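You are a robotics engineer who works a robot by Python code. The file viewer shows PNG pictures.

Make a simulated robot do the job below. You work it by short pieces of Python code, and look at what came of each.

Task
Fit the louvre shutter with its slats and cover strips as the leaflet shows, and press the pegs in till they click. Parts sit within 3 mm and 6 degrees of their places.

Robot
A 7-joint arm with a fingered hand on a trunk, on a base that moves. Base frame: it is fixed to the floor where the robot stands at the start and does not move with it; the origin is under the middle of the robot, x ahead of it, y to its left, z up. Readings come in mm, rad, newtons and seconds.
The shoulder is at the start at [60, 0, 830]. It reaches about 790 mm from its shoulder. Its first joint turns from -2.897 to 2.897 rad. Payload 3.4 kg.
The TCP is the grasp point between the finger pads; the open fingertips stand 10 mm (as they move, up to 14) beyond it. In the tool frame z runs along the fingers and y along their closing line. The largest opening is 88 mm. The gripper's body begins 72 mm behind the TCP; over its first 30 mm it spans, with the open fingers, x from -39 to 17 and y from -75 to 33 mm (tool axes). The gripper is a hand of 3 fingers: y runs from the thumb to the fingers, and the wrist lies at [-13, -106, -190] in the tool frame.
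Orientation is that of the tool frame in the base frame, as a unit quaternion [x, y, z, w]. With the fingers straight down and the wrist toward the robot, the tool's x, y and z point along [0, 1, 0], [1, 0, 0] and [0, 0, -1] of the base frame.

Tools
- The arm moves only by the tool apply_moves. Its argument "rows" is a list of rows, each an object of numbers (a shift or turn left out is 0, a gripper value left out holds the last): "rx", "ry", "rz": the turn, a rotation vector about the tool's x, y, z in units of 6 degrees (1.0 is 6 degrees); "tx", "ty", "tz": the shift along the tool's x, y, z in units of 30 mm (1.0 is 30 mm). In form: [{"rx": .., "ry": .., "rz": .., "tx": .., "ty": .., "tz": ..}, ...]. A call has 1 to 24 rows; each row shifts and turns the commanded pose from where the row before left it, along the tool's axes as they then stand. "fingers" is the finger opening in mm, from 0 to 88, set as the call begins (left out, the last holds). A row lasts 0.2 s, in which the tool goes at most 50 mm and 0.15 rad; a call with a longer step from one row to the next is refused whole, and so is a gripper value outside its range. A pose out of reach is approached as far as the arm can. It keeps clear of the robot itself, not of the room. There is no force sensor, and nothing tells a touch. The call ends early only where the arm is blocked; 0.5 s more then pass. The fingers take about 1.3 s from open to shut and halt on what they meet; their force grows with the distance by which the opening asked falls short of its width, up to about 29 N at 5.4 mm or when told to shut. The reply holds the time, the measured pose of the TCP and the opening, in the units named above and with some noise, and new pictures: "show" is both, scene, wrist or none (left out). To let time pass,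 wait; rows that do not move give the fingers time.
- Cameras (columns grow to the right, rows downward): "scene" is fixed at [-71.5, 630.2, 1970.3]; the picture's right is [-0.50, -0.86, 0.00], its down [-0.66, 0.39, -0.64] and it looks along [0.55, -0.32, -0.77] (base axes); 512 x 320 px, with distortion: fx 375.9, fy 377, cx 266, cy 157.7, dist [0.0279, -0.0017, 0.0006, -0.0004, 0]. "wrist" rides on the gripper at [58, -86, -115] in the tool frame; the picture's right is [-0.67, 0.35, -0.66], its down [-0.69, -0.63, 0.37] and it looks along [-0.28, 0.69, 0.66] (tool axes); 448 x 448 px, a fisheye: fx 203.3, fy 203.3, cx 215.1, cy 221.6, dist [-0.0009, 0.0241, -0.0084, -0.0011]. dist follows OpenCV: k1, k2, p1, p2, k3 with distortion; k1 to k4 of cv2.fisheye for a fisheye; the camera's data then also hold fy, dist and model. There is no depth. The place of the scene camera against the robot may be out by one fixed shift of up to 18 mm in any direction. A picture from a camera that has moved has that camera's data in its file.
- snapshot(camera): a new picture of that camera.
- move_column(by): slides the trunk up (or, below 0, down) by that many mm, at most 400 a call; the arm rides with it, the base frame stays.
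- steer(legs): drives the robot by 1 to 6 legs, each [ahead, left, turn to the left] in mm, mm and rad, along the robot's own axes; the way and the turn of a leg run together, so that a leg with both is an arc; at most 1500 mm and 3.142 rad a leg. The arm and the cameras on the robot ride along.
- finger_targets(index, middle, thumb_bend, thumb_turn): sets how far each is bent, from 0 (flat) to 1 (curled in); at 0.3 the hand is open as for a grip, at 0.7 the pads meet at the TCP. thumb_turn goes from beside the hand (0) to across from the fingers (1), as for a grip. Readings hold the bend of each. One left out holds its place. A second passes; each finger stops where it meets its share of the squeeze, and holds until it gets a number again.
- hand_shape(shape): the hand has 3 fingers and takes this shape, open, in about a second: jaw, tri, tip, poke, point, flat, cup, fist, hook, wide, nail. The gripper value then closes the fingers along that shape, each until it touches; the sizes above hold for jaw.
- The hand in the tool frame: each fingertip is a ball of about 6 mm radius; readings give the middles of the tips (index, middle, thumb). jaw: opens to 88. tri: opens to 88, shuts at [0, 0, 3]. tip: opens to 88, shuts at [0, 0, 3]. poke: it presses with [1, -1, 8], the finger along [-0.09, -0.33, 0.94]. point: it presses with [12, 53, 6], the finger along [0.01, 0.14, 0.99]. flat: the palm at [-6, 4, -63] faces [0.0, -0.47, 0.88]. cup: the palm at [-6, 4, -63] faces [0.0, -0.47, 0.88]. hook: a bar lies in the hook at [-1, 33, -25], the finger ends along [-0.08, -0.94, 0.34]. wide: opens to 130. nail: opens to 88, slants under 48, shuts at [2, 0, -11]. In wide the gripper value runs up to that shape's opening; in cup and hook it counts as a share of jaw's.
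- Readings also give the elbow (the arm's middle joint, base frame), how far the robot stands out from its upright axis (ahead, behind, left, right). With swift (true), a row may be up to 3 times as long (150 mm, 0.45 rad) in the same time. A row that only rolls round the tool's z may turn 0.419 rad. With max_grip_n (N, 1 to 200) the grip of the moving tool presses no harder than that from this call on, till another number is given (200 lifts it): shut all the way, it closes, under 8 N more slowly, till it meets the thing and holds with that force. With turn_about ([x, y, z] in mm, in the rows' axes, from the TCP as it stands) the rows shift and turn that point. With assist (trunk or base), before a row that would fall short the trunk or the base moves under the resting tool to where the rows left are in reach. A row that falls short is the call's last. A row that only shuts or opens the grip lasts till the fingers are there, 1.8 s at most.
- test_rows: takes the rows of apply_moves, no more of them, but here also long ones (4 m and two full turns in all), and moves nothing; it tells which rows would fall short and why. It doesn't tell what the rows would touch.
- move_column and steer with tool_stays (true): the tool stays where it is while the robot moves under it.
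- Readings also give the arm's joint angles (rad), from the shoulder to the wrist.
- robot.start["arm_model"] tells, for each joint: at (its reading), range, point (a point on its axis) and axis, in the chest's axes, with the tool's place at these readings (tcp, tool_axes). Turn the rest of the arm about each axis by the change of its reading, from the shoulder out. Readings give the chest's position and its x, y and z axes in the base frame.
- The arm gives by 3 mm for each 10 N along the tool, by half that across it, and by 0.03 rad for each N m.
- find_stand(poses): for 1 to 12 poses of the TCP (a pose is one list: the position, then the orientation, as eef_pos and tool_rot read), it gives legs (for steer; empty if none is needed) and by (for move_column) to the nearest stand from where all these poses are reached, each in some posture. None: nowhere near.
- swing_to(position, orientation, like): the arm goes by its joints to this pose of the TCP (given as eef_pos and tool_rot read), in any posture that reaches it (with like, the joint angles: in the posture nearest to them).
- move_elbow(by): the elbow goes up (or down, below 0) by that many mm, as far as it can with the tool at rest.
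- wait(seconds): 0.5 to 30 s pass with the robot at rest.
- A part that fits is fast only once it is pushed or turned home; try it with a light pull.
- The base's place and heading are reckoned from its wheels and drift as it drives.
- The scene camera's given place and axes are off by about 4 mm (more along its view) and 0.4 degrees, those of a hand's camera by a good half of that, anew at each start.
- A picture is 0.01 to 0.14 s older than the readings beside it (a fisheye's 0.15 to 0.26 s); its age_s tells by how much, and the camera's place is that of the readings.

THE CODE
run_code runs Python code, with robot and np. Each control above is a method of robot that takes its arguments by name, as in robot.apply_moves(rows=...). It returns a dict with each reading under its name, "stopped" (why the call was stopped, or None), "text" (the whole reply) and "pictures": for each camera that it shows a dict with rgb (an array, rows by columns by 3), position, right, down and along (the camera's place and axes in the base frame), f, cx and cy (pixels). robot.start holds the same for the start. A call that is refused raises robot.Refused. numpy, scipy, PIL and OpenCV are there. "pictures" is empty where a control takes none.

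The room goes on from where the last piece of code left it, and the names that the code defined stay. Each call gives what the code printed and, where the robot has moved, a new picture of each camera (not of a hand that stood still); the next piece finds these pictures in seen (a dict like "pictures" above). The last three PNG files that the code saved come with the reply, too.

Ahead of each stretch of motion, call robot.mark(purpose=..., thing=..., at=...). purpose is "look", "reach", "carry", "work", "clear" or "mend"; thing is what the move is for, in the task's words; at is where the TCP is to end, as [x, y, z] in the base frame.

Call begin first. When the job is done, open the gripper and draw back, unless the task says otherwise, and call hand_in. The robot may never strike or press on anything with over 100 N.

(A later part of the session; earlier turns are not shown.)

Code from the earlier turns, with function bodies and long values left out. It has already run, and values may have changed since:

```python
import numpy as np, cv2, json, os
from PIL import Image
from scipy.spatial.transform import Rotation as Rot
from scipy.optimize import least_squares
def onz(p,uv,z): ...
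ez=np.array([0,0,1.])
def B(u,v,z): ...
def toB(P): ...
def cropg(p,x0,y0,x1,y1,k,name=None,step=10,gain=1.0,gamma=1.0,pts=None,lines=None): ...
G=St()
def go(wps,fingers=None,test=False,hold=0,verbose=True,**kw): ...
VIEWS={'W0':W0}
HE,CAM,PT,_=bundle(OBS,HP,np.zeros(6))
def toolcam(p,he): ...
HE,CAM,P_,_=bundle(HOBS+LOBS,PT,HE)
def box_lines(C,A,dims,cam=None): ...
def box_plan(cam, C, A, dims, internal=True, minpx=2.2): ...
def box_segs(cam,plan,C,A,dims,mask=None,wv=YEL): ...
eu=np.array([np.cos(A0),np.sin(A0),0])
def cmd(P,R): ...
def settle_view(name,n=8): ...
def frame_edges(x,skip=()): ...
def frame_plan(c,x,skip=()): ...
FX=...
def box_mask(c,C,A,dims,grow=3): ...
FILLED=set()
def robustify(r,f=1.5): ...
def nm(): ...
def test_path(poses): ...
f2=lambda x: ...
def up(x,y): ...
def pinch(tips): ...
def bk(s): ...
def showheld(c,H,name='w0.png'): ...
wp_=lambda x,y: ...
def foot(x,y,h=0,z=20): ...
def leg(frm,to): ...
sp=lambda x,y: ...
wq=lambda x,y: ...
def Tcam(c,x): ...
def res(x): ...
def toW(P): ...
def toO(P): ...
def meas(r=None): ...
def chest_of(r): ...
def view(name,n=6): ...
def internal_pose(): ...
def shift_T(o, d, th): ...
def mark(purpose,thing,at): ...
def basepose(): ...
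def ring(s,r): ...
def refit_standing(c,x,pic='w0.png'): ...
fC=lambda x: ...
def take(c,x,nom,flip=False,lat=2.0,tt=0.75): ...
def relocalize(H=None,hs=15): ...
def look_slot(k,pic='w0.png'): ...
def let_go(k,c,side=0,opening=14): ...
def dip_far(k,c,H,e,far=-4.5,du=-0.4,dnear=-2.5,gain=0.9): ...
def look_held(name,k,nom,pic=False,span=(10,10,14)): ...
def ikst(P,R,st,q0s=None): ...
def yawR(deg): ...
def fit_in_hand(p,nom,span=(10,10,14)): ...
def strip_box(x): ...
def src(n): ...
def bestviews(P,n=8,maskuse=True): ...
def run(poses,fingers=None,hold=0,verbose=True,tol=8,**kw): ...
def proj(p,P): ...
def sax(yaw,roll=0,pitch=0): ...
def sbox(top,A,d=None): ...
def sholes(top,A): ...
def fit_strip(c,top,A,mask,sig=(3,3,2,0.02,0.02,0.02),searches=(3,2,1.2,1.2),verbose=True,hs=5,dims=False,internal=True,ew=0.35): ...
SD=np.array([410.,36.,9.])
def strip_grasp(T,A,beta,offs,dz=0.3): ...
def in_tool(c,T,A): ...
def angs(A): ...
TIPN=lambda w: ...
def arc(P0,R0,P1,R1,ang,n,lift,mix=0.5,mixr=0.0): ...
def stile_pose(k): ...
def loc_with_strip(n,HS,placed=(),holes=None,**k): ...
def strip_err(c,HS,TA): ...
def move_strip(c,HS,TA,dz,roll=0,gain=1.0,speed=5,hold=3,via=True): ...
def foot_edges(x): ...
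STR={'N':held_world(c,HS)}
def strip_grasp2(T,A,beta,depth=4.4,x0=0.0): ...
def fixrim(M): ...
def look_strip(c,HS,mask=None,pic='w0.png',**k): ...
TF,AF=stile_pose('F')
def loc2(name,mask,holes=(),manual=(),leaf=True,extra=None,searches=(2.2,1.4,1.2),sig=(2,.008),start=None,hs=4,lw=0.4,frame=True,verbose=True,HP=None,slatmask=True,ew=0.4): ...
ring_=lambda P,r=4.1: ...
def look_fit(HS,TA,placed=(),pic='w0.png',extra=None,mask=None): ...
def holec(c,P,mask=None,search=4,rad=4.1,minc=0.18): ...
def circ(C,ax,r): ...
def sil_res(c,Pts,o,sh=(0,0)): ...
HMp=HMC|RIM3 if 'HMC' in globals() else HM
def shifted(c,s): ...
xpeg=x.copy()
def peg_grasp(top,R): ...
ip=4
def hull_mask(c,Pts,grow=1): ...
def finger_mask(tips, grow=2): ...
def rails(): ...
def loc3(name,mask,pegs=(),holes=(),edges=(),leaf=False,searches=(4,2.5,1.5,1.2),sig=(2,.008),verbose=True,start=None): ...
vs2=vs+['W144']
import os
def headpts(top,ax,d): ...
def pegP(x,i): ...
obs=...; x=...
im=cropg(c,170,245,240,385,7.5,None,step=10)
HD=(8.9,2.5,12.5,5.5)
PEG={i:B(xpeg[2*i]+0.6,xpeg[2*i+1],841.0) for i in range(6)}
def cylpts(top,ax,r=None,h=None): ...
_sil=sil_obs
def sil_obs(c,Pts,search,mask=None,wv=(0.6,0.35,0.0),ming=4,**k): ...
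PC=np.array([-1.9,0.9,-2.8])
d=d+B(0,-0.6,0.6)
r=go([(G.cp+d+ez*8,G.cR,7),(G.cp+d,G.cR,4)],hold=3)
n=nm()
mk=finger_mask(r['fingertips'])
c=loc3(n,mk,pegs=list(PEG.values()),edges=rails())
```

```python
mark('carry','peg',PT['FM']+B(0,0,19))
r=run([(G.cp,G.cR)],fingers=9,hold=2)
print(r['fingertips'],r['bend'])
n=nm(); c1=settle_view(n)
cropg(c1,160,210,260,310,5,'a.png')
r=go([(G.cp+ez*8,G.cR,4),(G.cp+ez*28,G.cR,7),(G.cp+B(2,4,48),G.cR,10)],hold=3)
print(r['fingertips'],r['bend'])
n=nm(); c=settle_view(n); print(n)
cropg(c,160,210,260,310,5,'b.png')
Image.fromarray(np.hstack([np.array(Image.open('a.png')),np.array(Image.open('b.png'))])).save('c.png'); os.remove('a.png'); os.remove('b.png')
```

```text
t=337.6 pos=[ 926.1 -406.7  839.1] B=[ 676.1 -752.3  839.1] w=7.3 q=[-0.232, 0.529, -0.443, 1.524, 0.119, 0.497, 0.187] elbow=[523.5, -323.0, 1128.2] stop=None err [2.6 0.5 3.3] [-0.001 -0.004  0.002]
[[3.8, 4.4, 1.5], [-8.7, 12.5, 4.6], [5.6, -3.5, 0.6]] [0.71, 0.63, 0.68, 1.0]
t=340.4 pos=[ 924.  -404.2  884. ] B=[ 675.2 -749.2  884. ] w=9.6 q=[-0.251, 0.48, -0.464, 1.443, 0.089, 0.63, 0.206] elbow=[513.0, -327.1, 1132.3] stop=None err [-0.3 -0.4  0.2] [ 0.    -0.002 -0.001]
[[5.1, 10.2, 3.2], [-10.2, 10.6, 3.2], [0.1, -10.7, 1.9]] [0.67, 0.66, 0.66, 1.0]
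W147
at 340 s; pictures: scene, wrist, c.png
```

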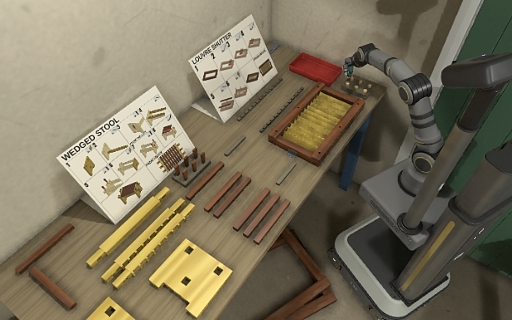

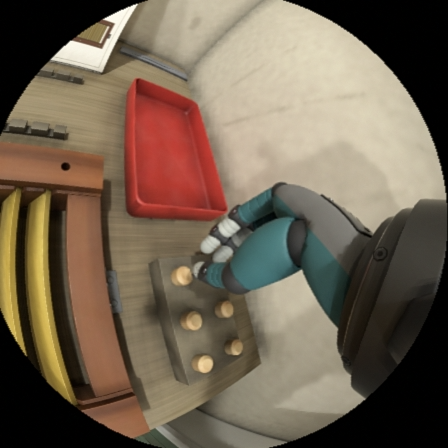

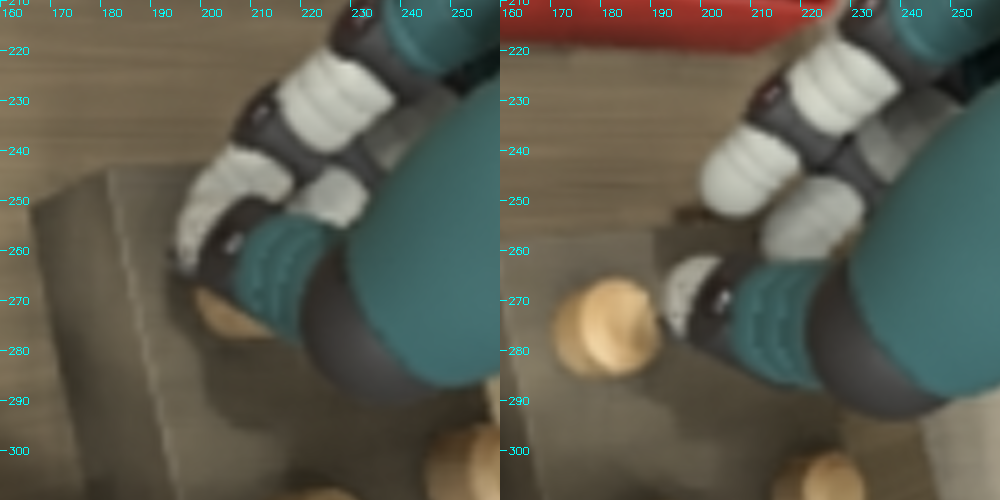

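```python
n='W147'; mk=finger_mask(r['fingertips'])
c=loc3(n,mk,pegs=[PEG[i] for i in PEG if i!=ip],edges=rails())
def fit_head(c,top,ax,mask,sig=(2,2,0.2,0.03),searches=(3,2,1.2,1.2),verbose=True):
    x=np.zeros(5); sg=np.array([sig[0],sig[1],sig[2],sig[3],sig[3]])
    def st(x): a=ax+B(x[3],x[4],0); return top+B(*x[:3]),a/np.linalg.norm(a)
    for se in searches:
        o=sil_obs(c,cylpts(*st(x)),se,mask,step=1.2)
        x=least_squares(lambda x:np.r_[robustify(sil_res(c,cylpts(*st(x)),o)/0.35,1.5),x/sg],x,x_scale=sg).x
    if verbose: print('head moved',x.round(3),'n',len(o),'med',np.median(abs(sil_res(c,cylpts(*st(x)),o))).round(2))
    return st(x)
top,ax=fit_head(c,PEG[ip],ez,mk)
for i in (2,0): fit_head(c,PEG[i],ez,mk)
cropg(c,140,230,270,390,6.5,'w0.png',step=20,lines=[cylpts(PEG[i],ez)[a:a+48] for i in range(6) for a in(0,48,96)])
```

```text
loc W147 edges 48 0.19 sil 87 0.20 pts 0 0.00 d [ 0.54 -0.04  1.14] [ 4.1  0.7 -1.7] sd [0.29 0.15 0.34]
head moved [-1.013 -1.265 -0.089  0.003  0.021] n 41 med 0.2
head moved [-0.216 -0.339 -0.005  0.005 -0.   ] n 48 med 0.13
head moved [-0.083 -0.311 -0.086 -0.009 -0.014] n 46 med 0.09
at 340 s; pictures: w0.png
```

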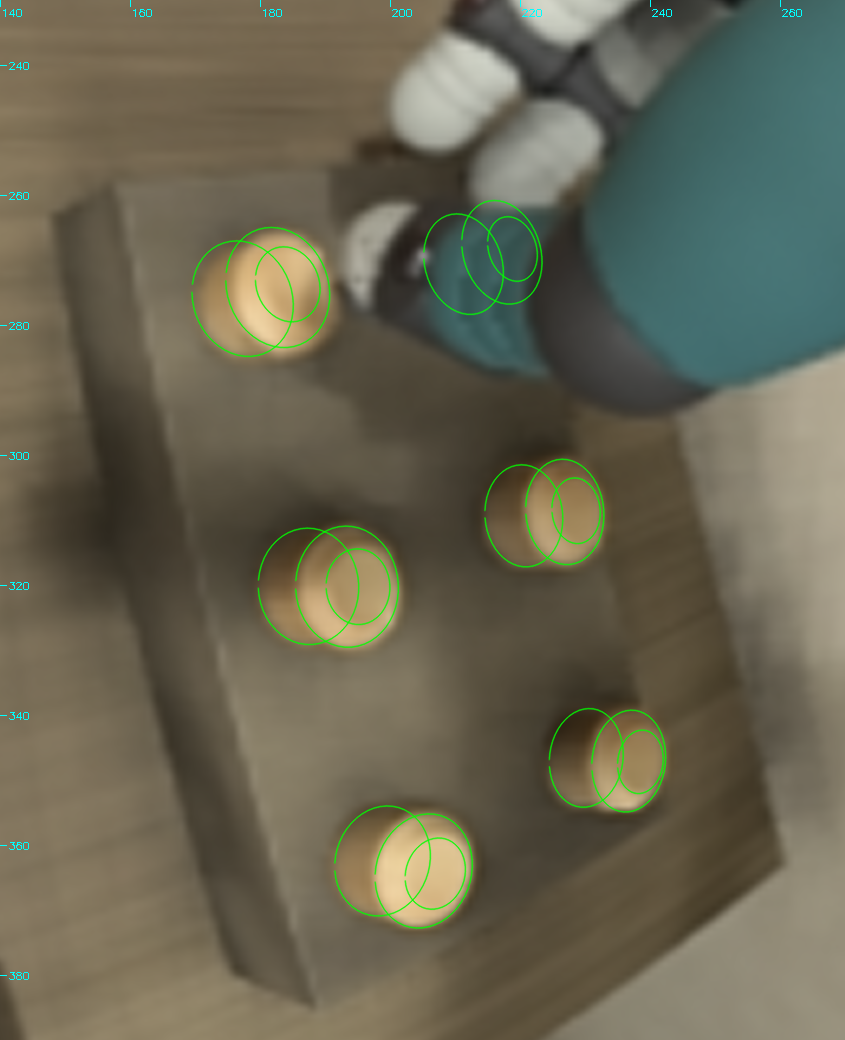

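```python
c45=CAM['W145']; cp45=G.cp-B(2,4,48); OFFP=c45['tp2']-cp45; RP45=c45['tR2']; print(toB(OFFP))
PEG[ip]=PEG[ip]+B(-0.85,-0.95,0)
PC=np.array([-1.2,0.9,-3.0])
Pg=PEG[ip]-RP45@PC-OFFP
mark('mend','peg',Pg)
r=go([(Pg+ez*16,G.cR,9),(Pg+ez*7,G.cR,6),(Pg,G.cR,4)],fingers=25,hold=3)
n=nm(); c=settle_view(n); mk=finger_mask(r['fingertips'])
c=loc3(n,mk,pegs=list(PEG.values()),edges=rails())
top,ax=fit_head(c,PEG[ip],ez,mk)
print('peg top in tool',(c['tR2'].T@(top-c['tp2'])).round(2),r['fingertips'])
cropg(c,160,210,260,310,9,'w0.png',step=20,lines=[cylpts(top,ax)[a:a+48] for a in(0,48,96)])
```

```text
[ 0.0506604  -0.58115603  2.10579974]
t=342.5 pos=[ 924.1 -410.7  837.3] B=[ 672.6 -755.2  837.3] w=24.9 q=[-0.222, 0.529, -0.436, 1.529, 0.115, 0.494, 0.183] elbow=[524.2, -324.5, 1128.5] stop=None err [ 1.  -0.7  1.4] [ 0.    -0.002 -0.001]
loc W148 edges 47 0.28 sil 102 0.22 pts 0 0.00 d [0.24 0.59 0.02] [10.4  4.5 -3.6] sd [0.07 0.07 0.19]
head moved [ 0.119 -0.28  -0.054  0.022  0.002] n 27 med 0.28
peg top in tool [-2.2   0.51 -4.11] [[4.8, 18.3, 2.9], [-10.4, 17.5, 3.5], [-0.2, -18.9, 1.8]]
at 343 s; pictures: scene, wrist, w0.png
```

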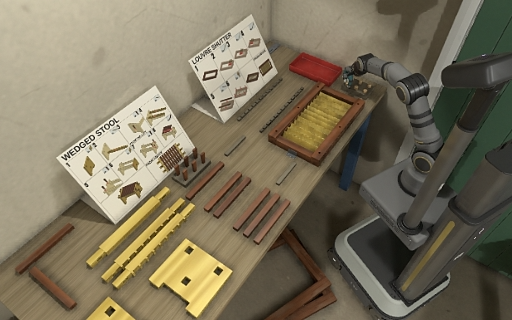

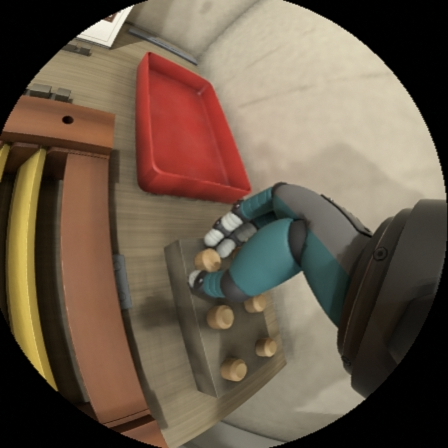

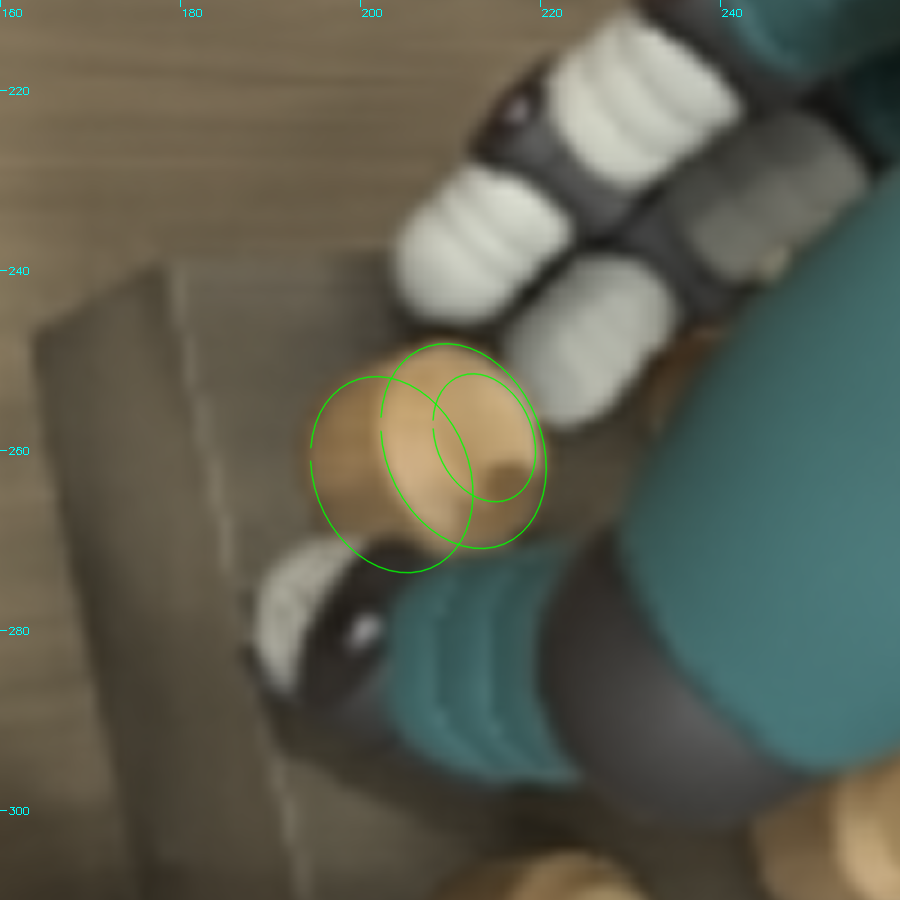

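```python
r=run([(G.cp,G.cR)],fingers=14,hold=2)
print(r['fingertips'],r['bend'])
n=nm(); c=settle_view(n); mk=finger_mask(r['fingertips'],grow=1)
c=loc3(n,mk,pegs=[PEG[i] for i in PEG if i!=ip],edges=rails())
top2,ax2=fit_head(c,top,ez,mk)
print('peg top in tool',(c['tR2'].T@(top2-c['tp2'])).round(2))
cropg(c,160,210,260,310,9,'w0.png',step=20,lines=[cylpts(top2,ax2)[a:a+48] for a in(0,48,96)])
```

```text
t=344.3 pos=[ 924.1 -410.7  837.5] B=[ 672.6 -755.2  837.5] w=14.9 q=[-0.222, 0.529, -0.436, 1.529, 0.115, 0.494, 0.183] elbow=[524.2, -324.5, 1128.5] stop=None err [ 1.  -0.7  1.6] [ 0.    -0.002 -0.001]
[[4.9, 12.1, 2.3], [-8.6, 12.5, 2.6], [1.3, -12.2, 1.3]] [0.65, 0.64, 0.63, 1.0]
loc W149 edges 48 0.15 sil 84 0.30 pts 0 0.00 d [0.11 0.66 0.32] [10.4  0.7 -1.9] sd [0.1  0.07 0.27]
head moved [ 0.932 -0.446  0.005 -0.001 -0.001] n 11 med 0.01
peg top in tool [-1.8   1.63 -3.67]
at 344 s; pictures: scene, wrist, w0.png
```

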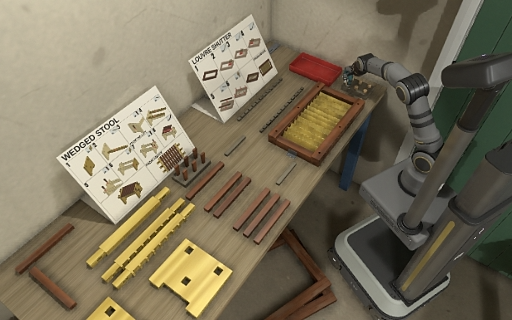

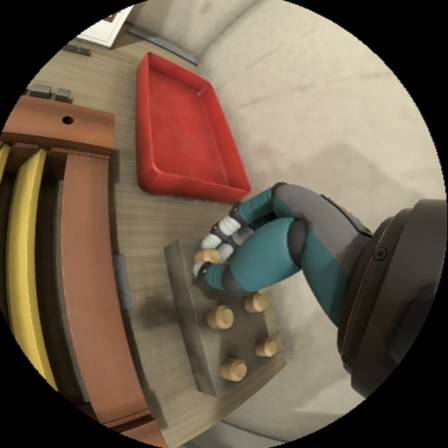

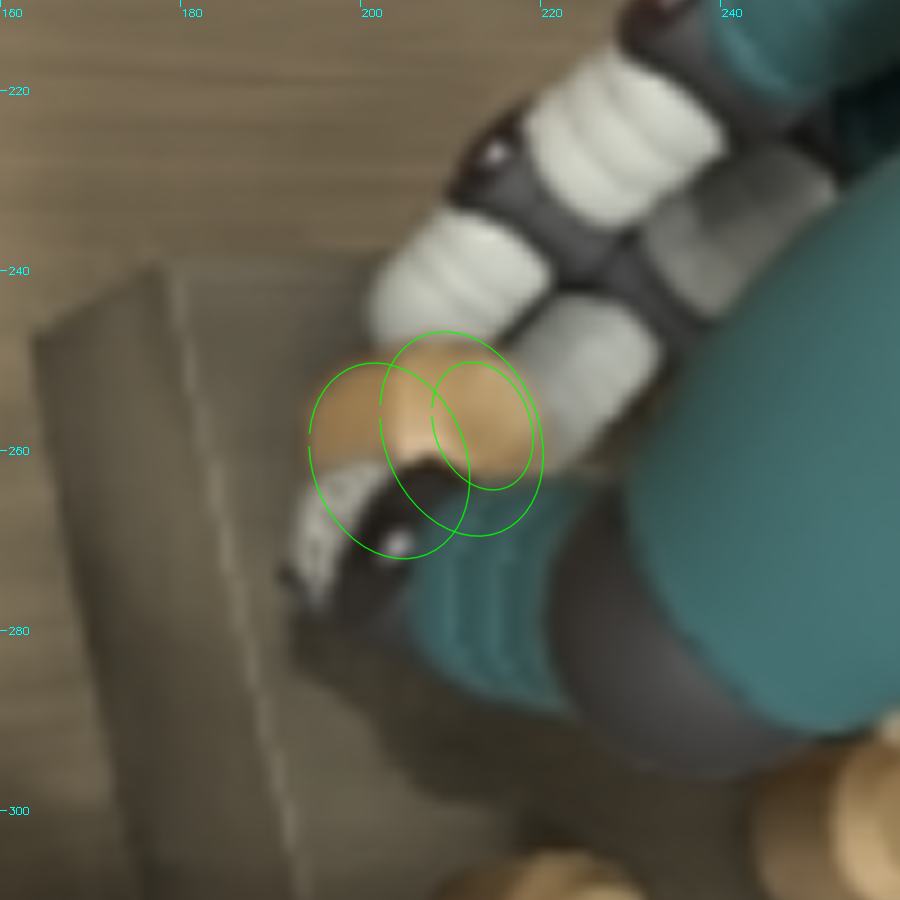

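```python
mark('carry','peg',PT['FM']+B(0,0,19))
r=go([(G.cp+ez*10,G.cR,3.4)],hold=3)
print(r['fingertips'],r['bend'])
n=nm(); c=settle_view(n); print(n)
cropg(c,160,210,260,310,9,'w0.png',step=20)
```

```text
t=346.1 pos=[ 923.9 -411.   846.5] B=[ 672.3 -755.3  846.5] w=13.0 q=[-0.223, 0.515, -0.44, 1.518, 0.11, 0.518, 0.183] elbow=[522.7, -324.5, 1127.7] stop=None err [ 0.7 -0.9  0.6] [ 0.    -0.002 -0.001]
[[5.0, 12.7, 3.3], [-10.0, 12.2, 4.0], [-0.6, -12.7, 1.8]] [0.64, 0.64, 0.64, 1.0]
W150
at 346 s; pictures: scene, wrist, w0.png
```

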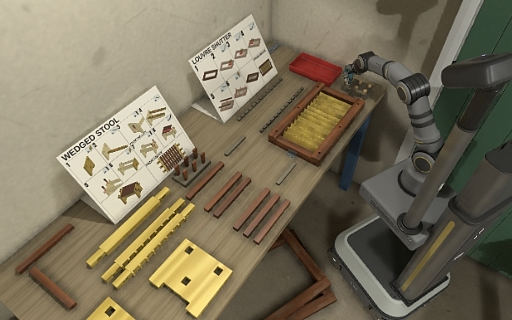

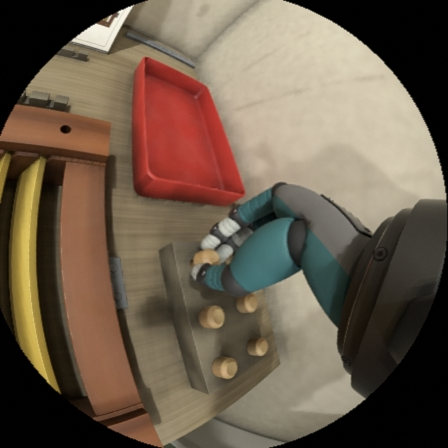

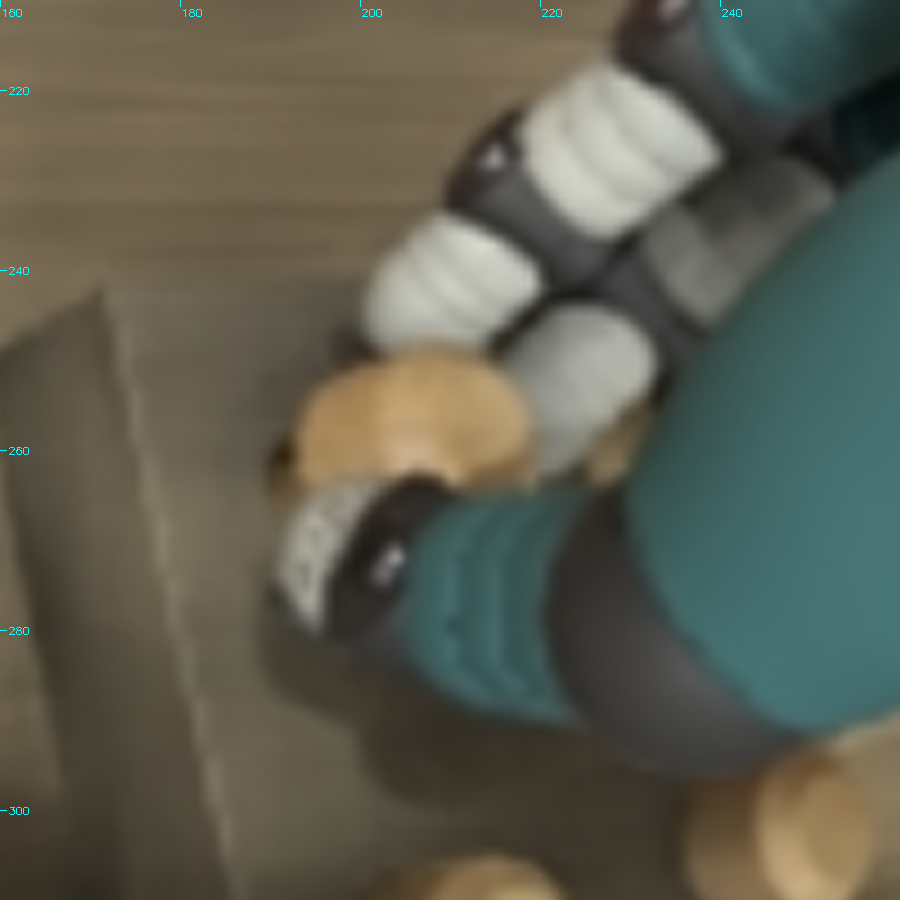

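```python
r=go([(G.cp+ez*22,G.cR,6),(G.cp+B(4,8,44),G.cR,10)],hold=3)
print(r['fingertips'],r['bend'])
n=nm(); c=settle_view(n,12); print(n)
cropg(c,150,220,240,310,11,'w0.png',step=10)
```

```text
t=348.3 pos=[ 925.  -400.8  890.9] B=[ 677.5 -746.5  890.9] w=12.5 q=[-0.255, 0.471, -0.461, 1.438, 0.077, 0.644, 0.216] elbow=[511.0, -322.2, 1135.9] stop=None err [ 1.9 -0.1  1. ] [ 0.    -0.002 -0.001]
[[5.0, 12.7, 3.3], [-10.0, 12.2, 4.0], [-0.1, -14.3, 2.7]] [0.65, 0.64, 0.65, 1.0]
W151
at 348 s; pictures: scene, wrist, w0.png
```

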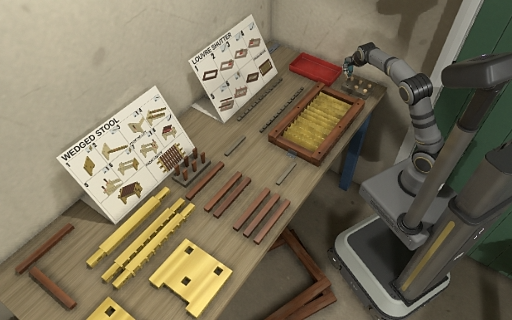

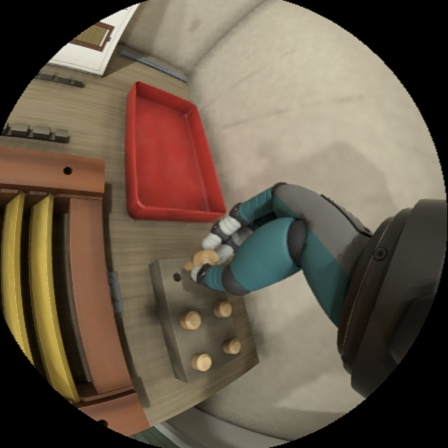

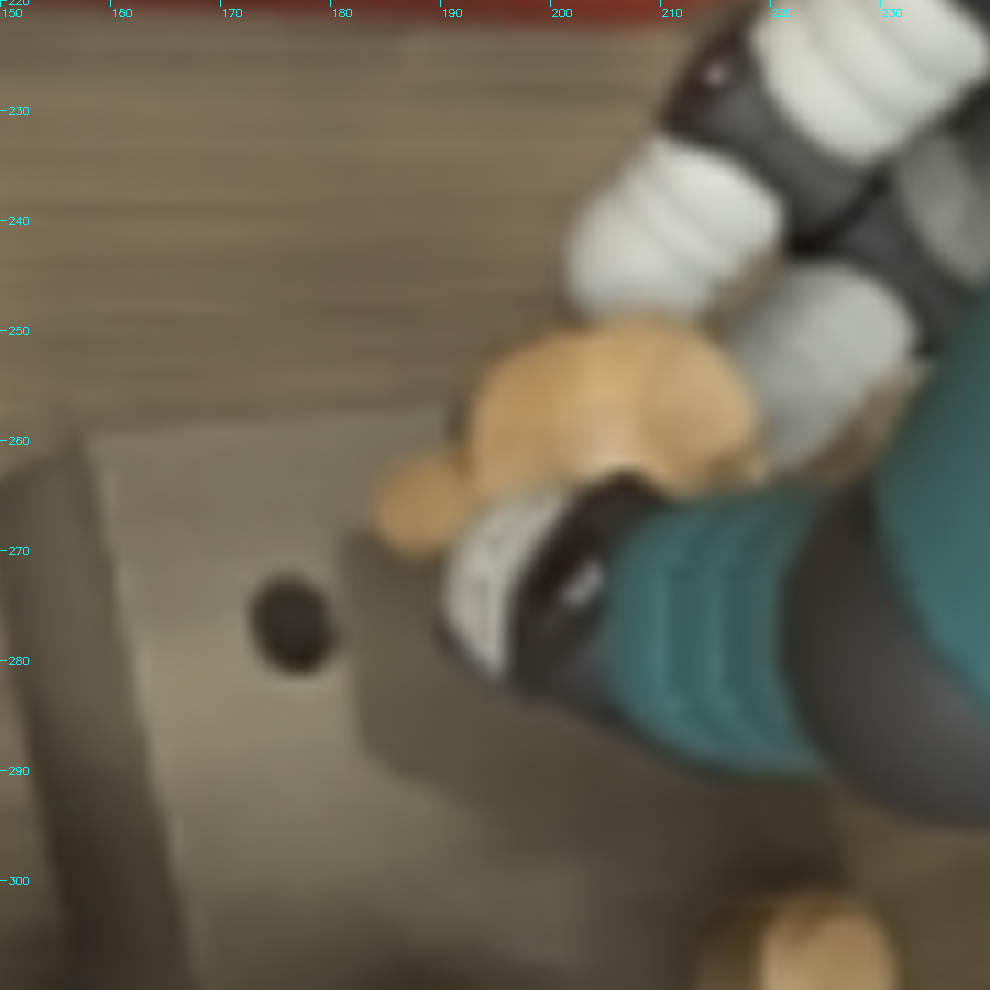

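```python
PS=dict(L=20.0,r=3.9,ch=0.8)
def shankpts(top,ax,L=None,r=None,ch=None,s0=3):
    L=PS['L'] if L is None else L; r=PS['r'] if r is None else r; ch=PS['ch'] if ch is None else ch; b=top-ax*HD[2]
    return np.vstack([circ(b+ax*0,ax,r),circ(b-ax*(L-ch),ax,r),circ(b-ax*L,ax,r-ch)])
TC=toolcam(VIEWS['W151'],HE)
def thumb_mask():
    m=np.zeros((448,448),np.uint8); cv2.fillPoly(m,[np.array([(189,276),(190,270),(195,264),(201,262),(207,261),(213,263),(235,262),(235,295),(200,290),(191,283)])],1); return m
TM=thumb_mask()
def fit_peg(p,H,free=False,sig=(1.0,1.0,0.7,0.05),searches=(3,2,1.2,1.2),pic='w0.png',verbose=True,shank=True,extra_mask=None,prior=None):
    tc=toolcam(p,HE); x=np.zeros(7); sg=np.array([sig[0],sig[1],sig[2],sig[3],sig[3],5 if free else 1e-3,1 if free else 1e-3])
    def st(x): a=H[1]+[x[3],x[4],0]; return H[0]+x[:3],a/np.linalg.norm(a)
    def sp_(x): return shankpts(*st(x),PS['L']+x[5],PS['r']+x[6])
    tm=TM if extra_mask is None else TM|extra_mask
    for se in searches:
        oh=sil_obs(tc,cylpts(*st(x)),se,tm|hull_mask(tc,sp_(x)[48:],1),wv=(1,0,-1),ming=3,step=1.2)
        os_=sil_obs(tc,sp_(x),se,tm|hull_mask(tc,cylpts(*st(x)),0),wv=(1,0.1,-0.8),ming=2,step=0.8) if shank else np.zeros((0,4))
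        raw=lambda x:(sil_res(tc,cylpts(*st(x)),oh),sil_res(tc,sp_(x),os_) if len(os_) else np.zeros(0))
        s=least_squares(lambda x:np.r_[robustify(np.concatenate(raw(x))/0.35,1.5),x/sg],x,x_scale=sg); x=s.x
    top,ax=st(x); a,b=raw(x); tip=top-ax*(HD[2]+PS['L']+x[5])
    if verbose: print('peg top',top.round(2),'ax',ax.round(3),'tip',tip.round(2),'L,r',round(PS['L']+x[5],2),round(PS['r']+x[6],2),'n',len(a),len(b),'med',np.median(abs(a)).round(2),np.median(abs(b)).round(2) if len(b) else '')
    if pic:
        im=cropg(tc,160,235,230,290,13,None,step=10,lines=[cylpts(top,ax)[a_:a_+48] for a_ in(0,48,96)]+[(sp_(x)[a_:a_+48],(255,0,0)) for a_ in(48,96)])
        for p_ in np.vstack([oh,os_]): cv2.circle(im,(int(round((p_[0]-160)*13)),int(round((p_[1]-235)*13))),2,(0,0,255),-1)
        Image.fromarray(im).save(pic)
    return top,ax
HP0=(np.array([-2.0,0.8,-2.6]),np.array([0,0,-1.]))
HP=fit_peg(VIEWS['W151'],HP0,free=True,sig=(1,1,1,0.02))
c=loc3('W151',finger_mask(r['fingertips'])|hull_mask(TC,shankpts(*HP),2),pegs=[PEG[i] for i in PEG if i!=ip],edges=rails())
uvh=holec(c,B(672,-756,828.5),None,search=6,rad=4.6); print('holder hole',uvh,toB(onz(c,uvh,828.5)))
```

```text
peg top [-1.76  0.01 -3.13] ax [-0.026 -0.037 -0.999] tip [-0.89  1.27 30.56] L,r 21.22 3.64 n 36 24 med 0.2 0.14
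loc W151 edges 47 0.21 sil 82 0.23 pts 0 0.00 d [-0.35 -0.32 -0.16] [ 3.8  3.3 -2. ] sd [0.33 0.18 0.39]
holder hole [176.87621913 276.95220763] [[ 672.07394591 -755.39364701  828.5       ]]
at 348 s; pictures: w0.png
```

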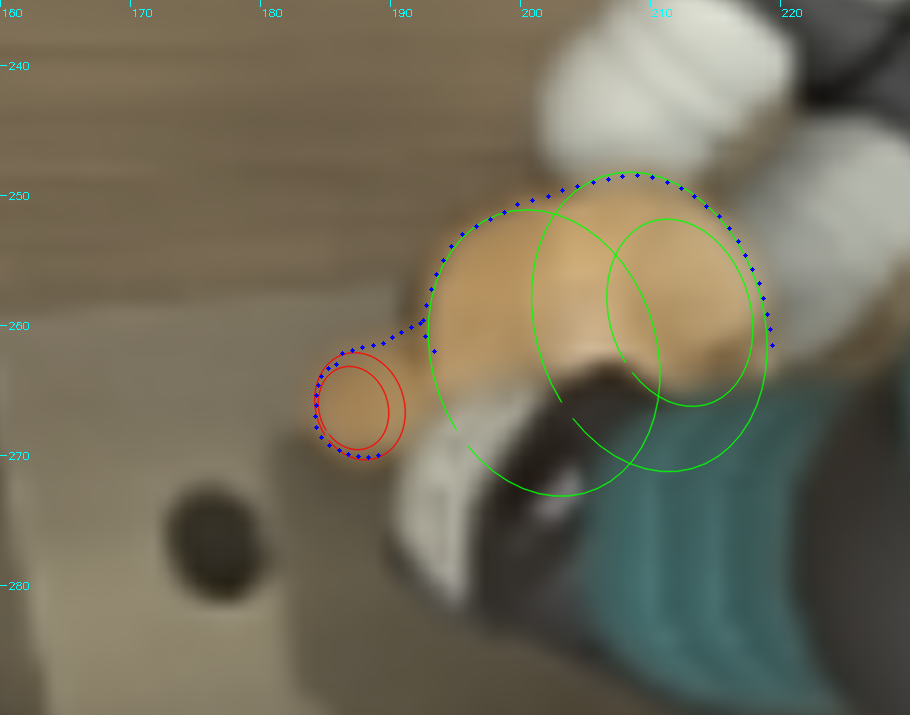

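```python
PS.update(L=21.2,r=3.7)
ZS=FX[2]+SD[2]+0.2
def peg_world(c,HP):
    top=c['tp2']+c['tR2']@HP[0]; ax=c['tR2']@HP[1]; return top,ax,top-ax*(HD[2]+PS['L'])
def upright(R,HP):
    a=R@HP[1]; w=np.cross(a,ez); return Rot.from_rotvec(w).as_matrix()@R
def tip_tool(HP): return HP[0]-HP[1]*(HD[2]+PS['L'])
def shole(key):
    P=sholes(*STR[key[0]])['LMR'.index(key[1])].copy(); P[2]=ZS; return P
def frame_vis(c):
    E=frame_edges(FX,FILLED); return [(E[i][0],E[i][1],n,None) for i,n in frame_plan(c,FX,FILLED) if E[i][2] in('tooth','rail') or (E[i][2]=='out' and abs((E[i][1]-E[i][0])@eu)>100)]
def strip_edges(c,k):
    T,A=STR[k]; bx=sbox(T,A); pl=[(i,max(1,n//2),g) for i,n,g in box_plan(c,*bx) if i!=0 or True]; out=[]
    for s in box_segs(c,pl,*bx,wv=None):
        if min(s[1][2],s[2][2])>FX[2]+5: out.append((s[1],s[2],s[3],None))
    return out
INS={}
def masks(c,HP,tips):
    m=finger_mask(tips)
    if HP is not None: m|=hull_mask(TC,np.vstack([shankpts(*HP),cylpts(*HP)]),2)
    for t in INS.values(): m|=hull_mask(c,np.vstack([cylpts(t,ez),shankpts(t,ez,L=max(0.9,t[2]-HD[2]-ZS))]),2)
    return m
key='FM'; Rt=upright(yawR(-20),HP); Pt=shole(key)+ez*10-Rt@tip_tool(HP)
G.off=B(-0.2,-0.3,1.0); G.offR=np.eye(3)
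poses=arc(G.cp,G.cR,*cmd(Pt,Rt),np.radians(25),12,14,mix=0.85,mixr=0.5)
r=test_path(poses)
r=run(poses,hold=3)
n=nm(); c=settle_view(n,12); print(n,r['fingertips'])
HP=fit_peg(VIEWS[n],HP,pic='w1.png')
m=masks(c,HP,r['fingertips']); ms=m|box_mask(c,*sbox(*STR['F']),grow=2)|box_mask(c,*sbox(*STR['N']),grow=2)
c=loc2(n,ms,lw=0.2)
T,A=fit_strip(c,*STR['F'],m,sig=(2,2,0.3,0.002,0.001,0.01)); print('strip holes off',toB(sholes(T,A)-sholes(TF,AF)).round(2).tolist())
top,ax,tip=peg_world(c,HP); print('tip',toB(tip).round(2),'ax',toB(ax).round(3))
cropg(c,0,0,448,448,2.4,'w0.png',step=20,lines=box_lines(*sbox(T,A),c)+[ring_(P) for P in sholes(T,A)])
```

```text
12 every row is in reach
fingertips at the last pose, as now bent (base frame): [[904.0, -120.0, 881.0], [904.0, -135.0, 880.0], [878.0, -127.0, 882.0]]
t=351.4 pos=[ 899.8 -116.5  884.5] B=[ 771.8 -477.1  884.5] w=12.5 q=[-0.698, 0.564, -0.368, 1.286, -0.047, 0.756, 0.382] elbow=[502.7, -248.0, 1121.9] stop=None err [ 1.8 -0.8  0.5] [-0.002  0.002 -0.005]
W152 [[5.0, 12.7, 3.3], [-10.0, 12.2, 4.0], [-0.1, -14.3, 2.7]]
peg top [-1.3  -0.75 -4.13] ax [-0.037 -0.035 -0.999] tip [-0.07  0.42 29.52] L,r 21.2 3.7 n 37 19 med 0.2 0.11
loc W152 n 57 med 0.12 d [-0.88 -0.21 -0.31] [-1.  -1.1  2.4] sd [0.28 0.32 0.25]
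    Ld3(-0.05,0.04) Ld4(-0.03,0.10) Ld6(-0.03,-0.08) Lf2a(-0.05,0.00) Lf2b(0.06,0.01) Lf3a(0.01,-0.10) Lf3b(-0.02,-0.02) Lf4(-0.01,-0.03) Lpeg(-0.05,0.06) Lx2(0.03,0.02) Lf5b(0.06,-0.00) Lf6a(-0.05,-0.00) Lf6b(-0.14,0.07) Lf7a(0.07,-0.06) Lf7b(0.17,-0.06) Lf8a(0.10,-0.07) Lt3(-0.04,0.11)
strip top [ 768.96 -478.33  844.42] long [-0.0064 -1.      0.0033] roll 0.016 dims [410.  36.   9.] sd [0.529 0.087 0.233 0.002 0.001 0.001]
  holes [2] [ 0.01 -0.03] edges [(0, 34, -0.05, 0.11), (3, 34, 0.09, 0.2), (7, 3, 0.0, 0.2), (10, 1, 0.89, 0.89)]
strip holes off [[0.92, 0.35, -0.38], [-0.2, 0.36, 0.17], [-1.32, 0.36, 0.73]]
tip [ 769.61 -477.03  854.09] ax [ 0.    -0.008  1.   ]
at 351 s; pictures: scene, wrist, w1.png, w0.png
```

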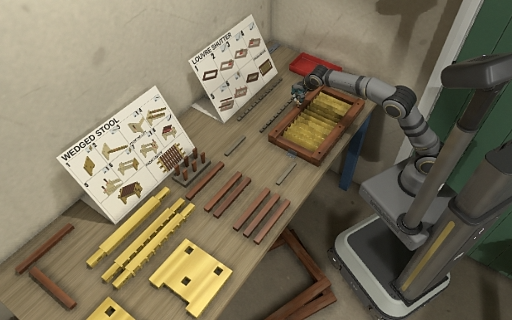

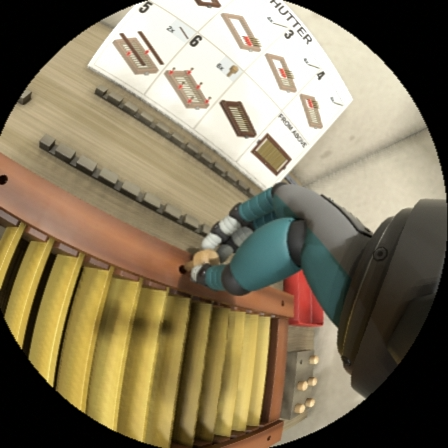

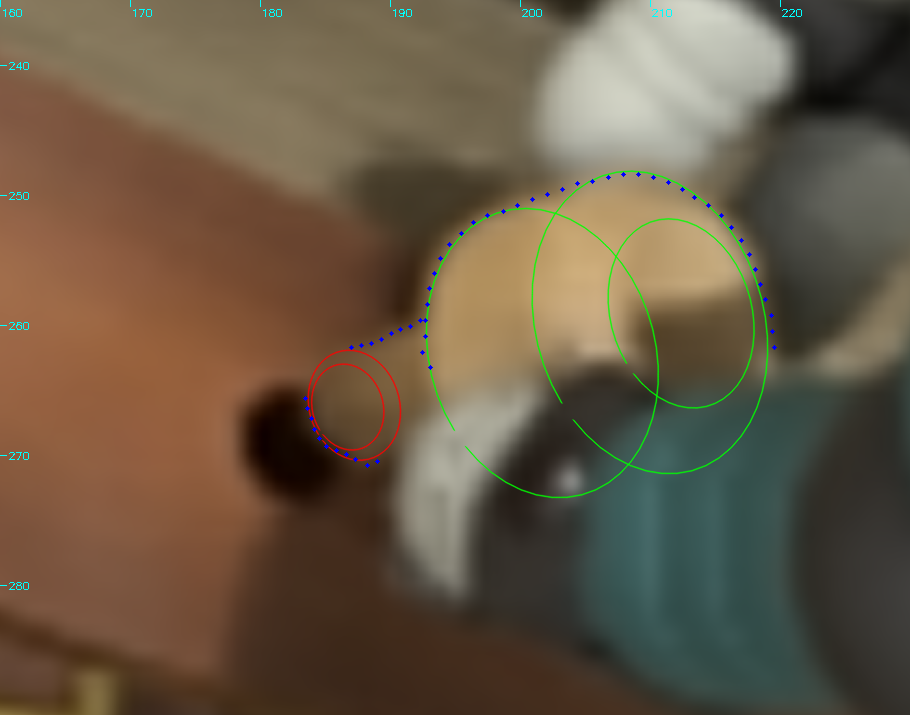

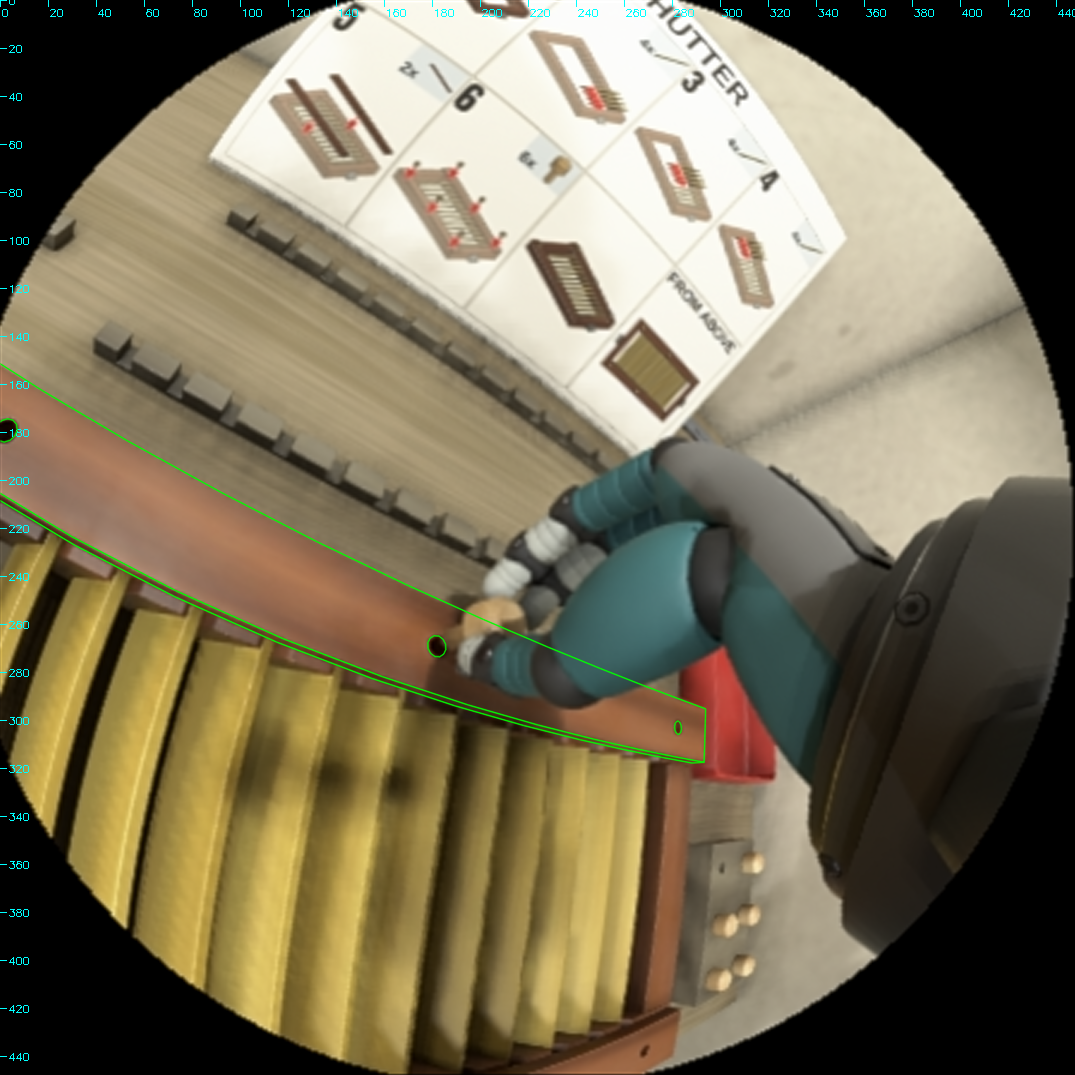

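```python
def fit_hole(c,P,mask,r=4.1,free=False,verbose=True):
    x=np.zeros(3); sg=np.array([2,2,1 if free else 1e-3])
    for se in(2.2,1.4,1.0):
        o=sil_obs(c,circ(P+B(x[0],x[1],0),ez,r+x[2]),se,mask,wv=(-0.8,-0.3,0),ming=4,step=0.7)
        if len(o)<6: print('hole not seen'); return P,99
        s=least_squares(lambda x:np.r_[robustify(sil_res(c,circ(P+B(x[0],x[1],0),ez,r+x[2]),o)/0.3,1.5),x/sg],x,x_scale=sg); x=s.x
    sd=np.sqrt(np.diag(np.linalg.inv(s.jac.T@s.jac)))
    if verbose: print('hole',toB(P+B(x[0],x[1],0)).round(2),'r %.2f'%(r+x[2]),'n',len(o),'sd',sd[:2].round(2))
    return P+B(x[0],x[1],0),sd[:2].max()
def peg_mask(HP,grow=1): return hull_mask(TC,shankpts(*HP),grow)|hull_mask(TC,cylpts(*HP),grow)|TM
HP=fit_peg(VIEWS['W151'],(np.array([-2.0,0.5,-2.8]),np.array([0,0,-1.])),sig=(0.8,0.8,0.15,0.025),pic=None)
HPb=fit_peg(VIEWS[n],HP,sig=(0.8,0.8,0.05,0.025),pic=None)
Ph,_=fit_hole(c,shole('FM'),peg_mask(HP),free=True)
Ph,_=fit_hole(c,shole('FM'),peg_mask(HP))
top,ax,tip=peg_world(c,HP); print('tip',toB(tip).round(2),'ax',toB(ax).round(3),'stile hole',toB(sholes(TF,AF)[1]).round(2))
cropg(c,165,245,215,290,18,'w0.png',step=10,gamma=0.7,lines=[circ(Ph,ez,4.1),(circ(tip,ax,3.7),(255,0,0))])
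```

```text
peg top [-1.89  0.21 -2.83] ax [-0.024 -0.039 -0.999] tip [-1.08  1.51 30.84] L,r 21.2 3.7 n 36 23 med 0.2 0.15
peg top [-1.88  0.27 -2.84] ax [-0.04  -0.028 -0.999] tip [-0.53  1.21 30.82] L,r 21.2 3.7 n 37 19 med 0.2 0.14
hole [ 769.07 -478.85  844.45] r 4.02 n 24 sd [0.1 0.1]
hole [ 769.12 -478.93  844.45] r 4.10 n 24 sd [0.09 0.09]
tip [ 770.23 -478.38  852.77] ax [0.001 0.005 1.   ] stile hole [ 769.16 -478.68  844.25]
at 351 s; pictures: w0.png
```

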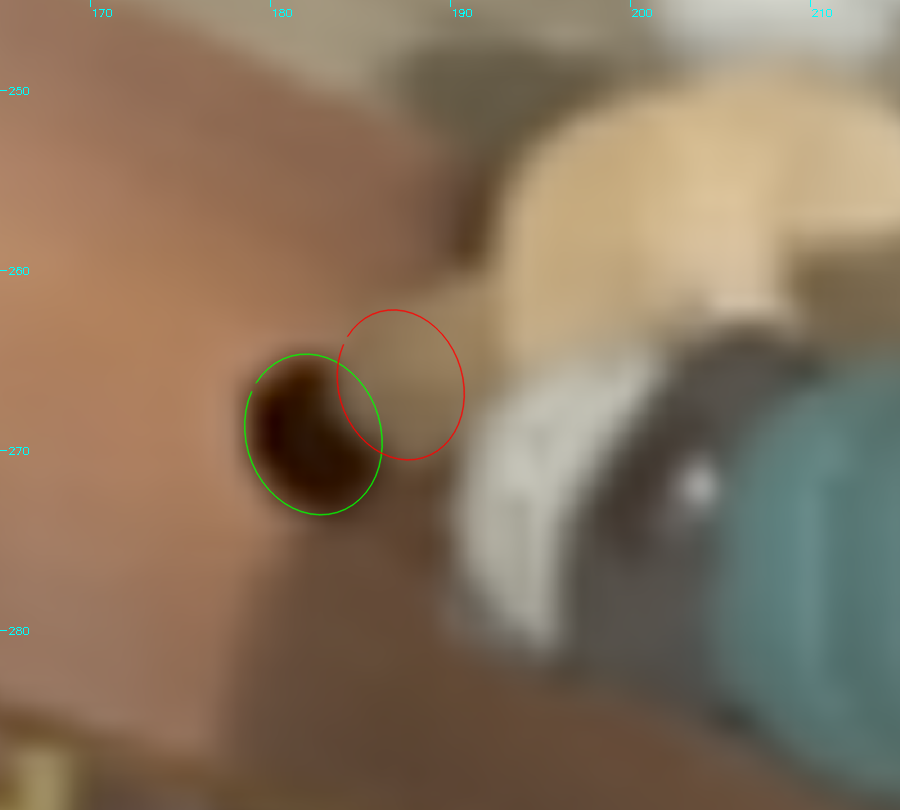

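```python
STR['F']=(T+(Ph-sholes(T,A)[1])*np.array([1,1,0])*0.7,A)
HOLE={'FM':Ph}
HP=(0.5*(HP[0]+HPb[0]),0.5*(HP[1]+HPb[1]))
def look_peg(key,HP,refit=False,pic='w0.png',leaf=True):
    n=nm(); c=settle_view(n,12); m=masks(c,HP,G.last['fingertips']); ms=m|box_mask(c,*sbox(*STR['F']),grow=2)|box_mask(c,*sbox(*STR['N']),grow=2)
    c=loc2(n,ms,lw=0.2,verbose=False,leaf=leaf); p=VIEWS[n]; print(n,'edges',len(G.eq[0]),'d',toB(c['tp2']-p['tp']).round(2))
    H2=fit_peg(p,HP,sig=(0.8,0.8,0.3,0.03),pic=None)
    if refit: HP=H2
    top,ax,tip=peg_world(c,HP); print('tip-hole',toB(tip-HOLE[key]).round(2),'ax',toB(ax).round(3))
    if pic:
        a=cropg(c,170,240,225,285,10,None,step=10,gamma=0.7); b=cropg(c,170,240,225,285,10,None,step=10,gamma=0.7,lines=[circ(HOLE[key],ez,4.1),(circ(tip,ax,PS['r']),(255,0,0))]+[(cylpts(top,ax)[a_:a_+48],(0,0,255)) for a_ in(48,96)])
        Image.fromarray(np.hstack([a,b])).save(pic)
    return c,HP,tip-HOLE[key]
top,ax,tip=peg_world(c,HP); d=HOLE['FM']+ez*1.6-tip; print(toB(d)); d[:2]*=0.75
r=go([(G.cp+d+ez*2.5,G.cR,3),(G.cp+d,G.cR,2)],hold=3)
c,HP,e=look_peg('FM',HP)
```

```text
[-1.05894545 -0.86241502 -6.72489165]
t=352.8 pos=[ 897.6 -117.6  876.6] B=[ 769.3 -477.2  876.6] w=12.5 q=[-0.702, 0.564, -0.37, 1.311, -0.051, 0.733, 0.387] elbow=[502.7, -248.0, 1121.9] stop=None err [ 0.2 -0.3 -0.7] [-0.002  0.002 -0.005]
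W153 edges 57 d [ 0.08 -0.31 -0.32]
peg top [-1.65  0.13 -3.02] ax [-0.01  -0.045 -0.999] tip [-1.33  1.63 30.64] L,r 21.2 3.7 n 37 16 med 0.19 0.13
tip-hole [0.21 0.48 1.01] ax [ 0.003 -0.005  1.   ]
at 353 s; pictures: scene, wrist, w0.png
```

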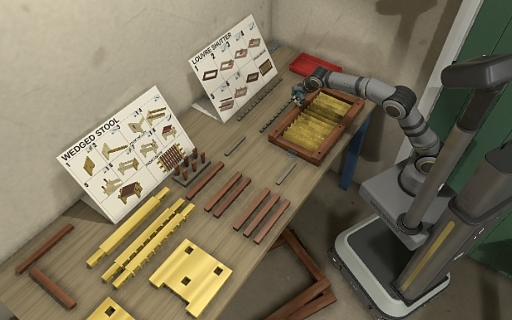

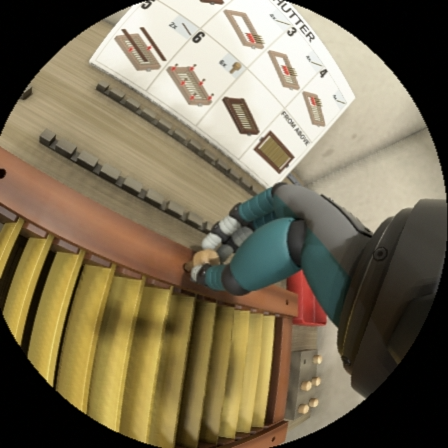

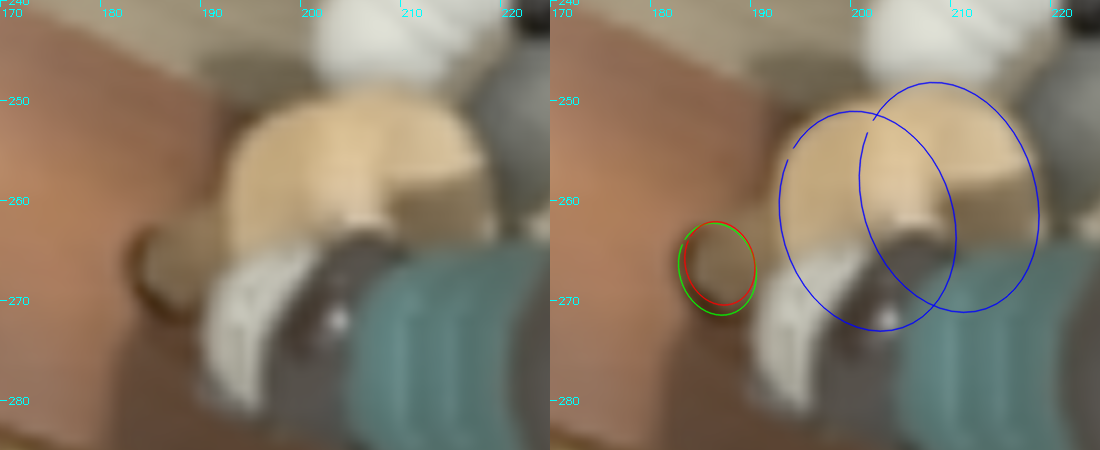

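```python
mark('work','peg',G.cp-ez*22)
r=go([(G.cp+B(-0.15,-0.35,-1),G.cR,1.2),(G.cp+B(-0.15,-0.35,-5),G.cR,1.6)],hold=3)
print(r['fingertips'])
c,HP,e=look_peg('FM',HP)
```

```text
t=354.2 pos=[ 897.5 -117.3  872.7] B=[ 769.3 -476.9  872.7] w=12.5 q=[-0.7, 0.567, -0.368, 1.318, -0.051, 0.721, 0.389] elbow=[505.3, -246.1, 1118.6] stop=None err [0.3 0.4 0.4] [-0.002  0.002 -0.005]
[[5.0, 12.7, 3.3], [-10.0, 12.2, 4.0], [-0.1, -14.3, 2.7]]
W154 edges 60 d [-0.59 -0.38  0.07]
peg top [-1.77 -0.15 -2.95] ax [-0.02  -0.088 -0.996] tip [-1.1   2.8  30.61] L,r 21.2 3.7 n 37 6 med 0.18 0.15
tip-hole [ 0.27  0.17 -2.95] ax [ 0.002 -0.005  1.   ]
at 354 s; pictures: scene, wrist, w0.png
```

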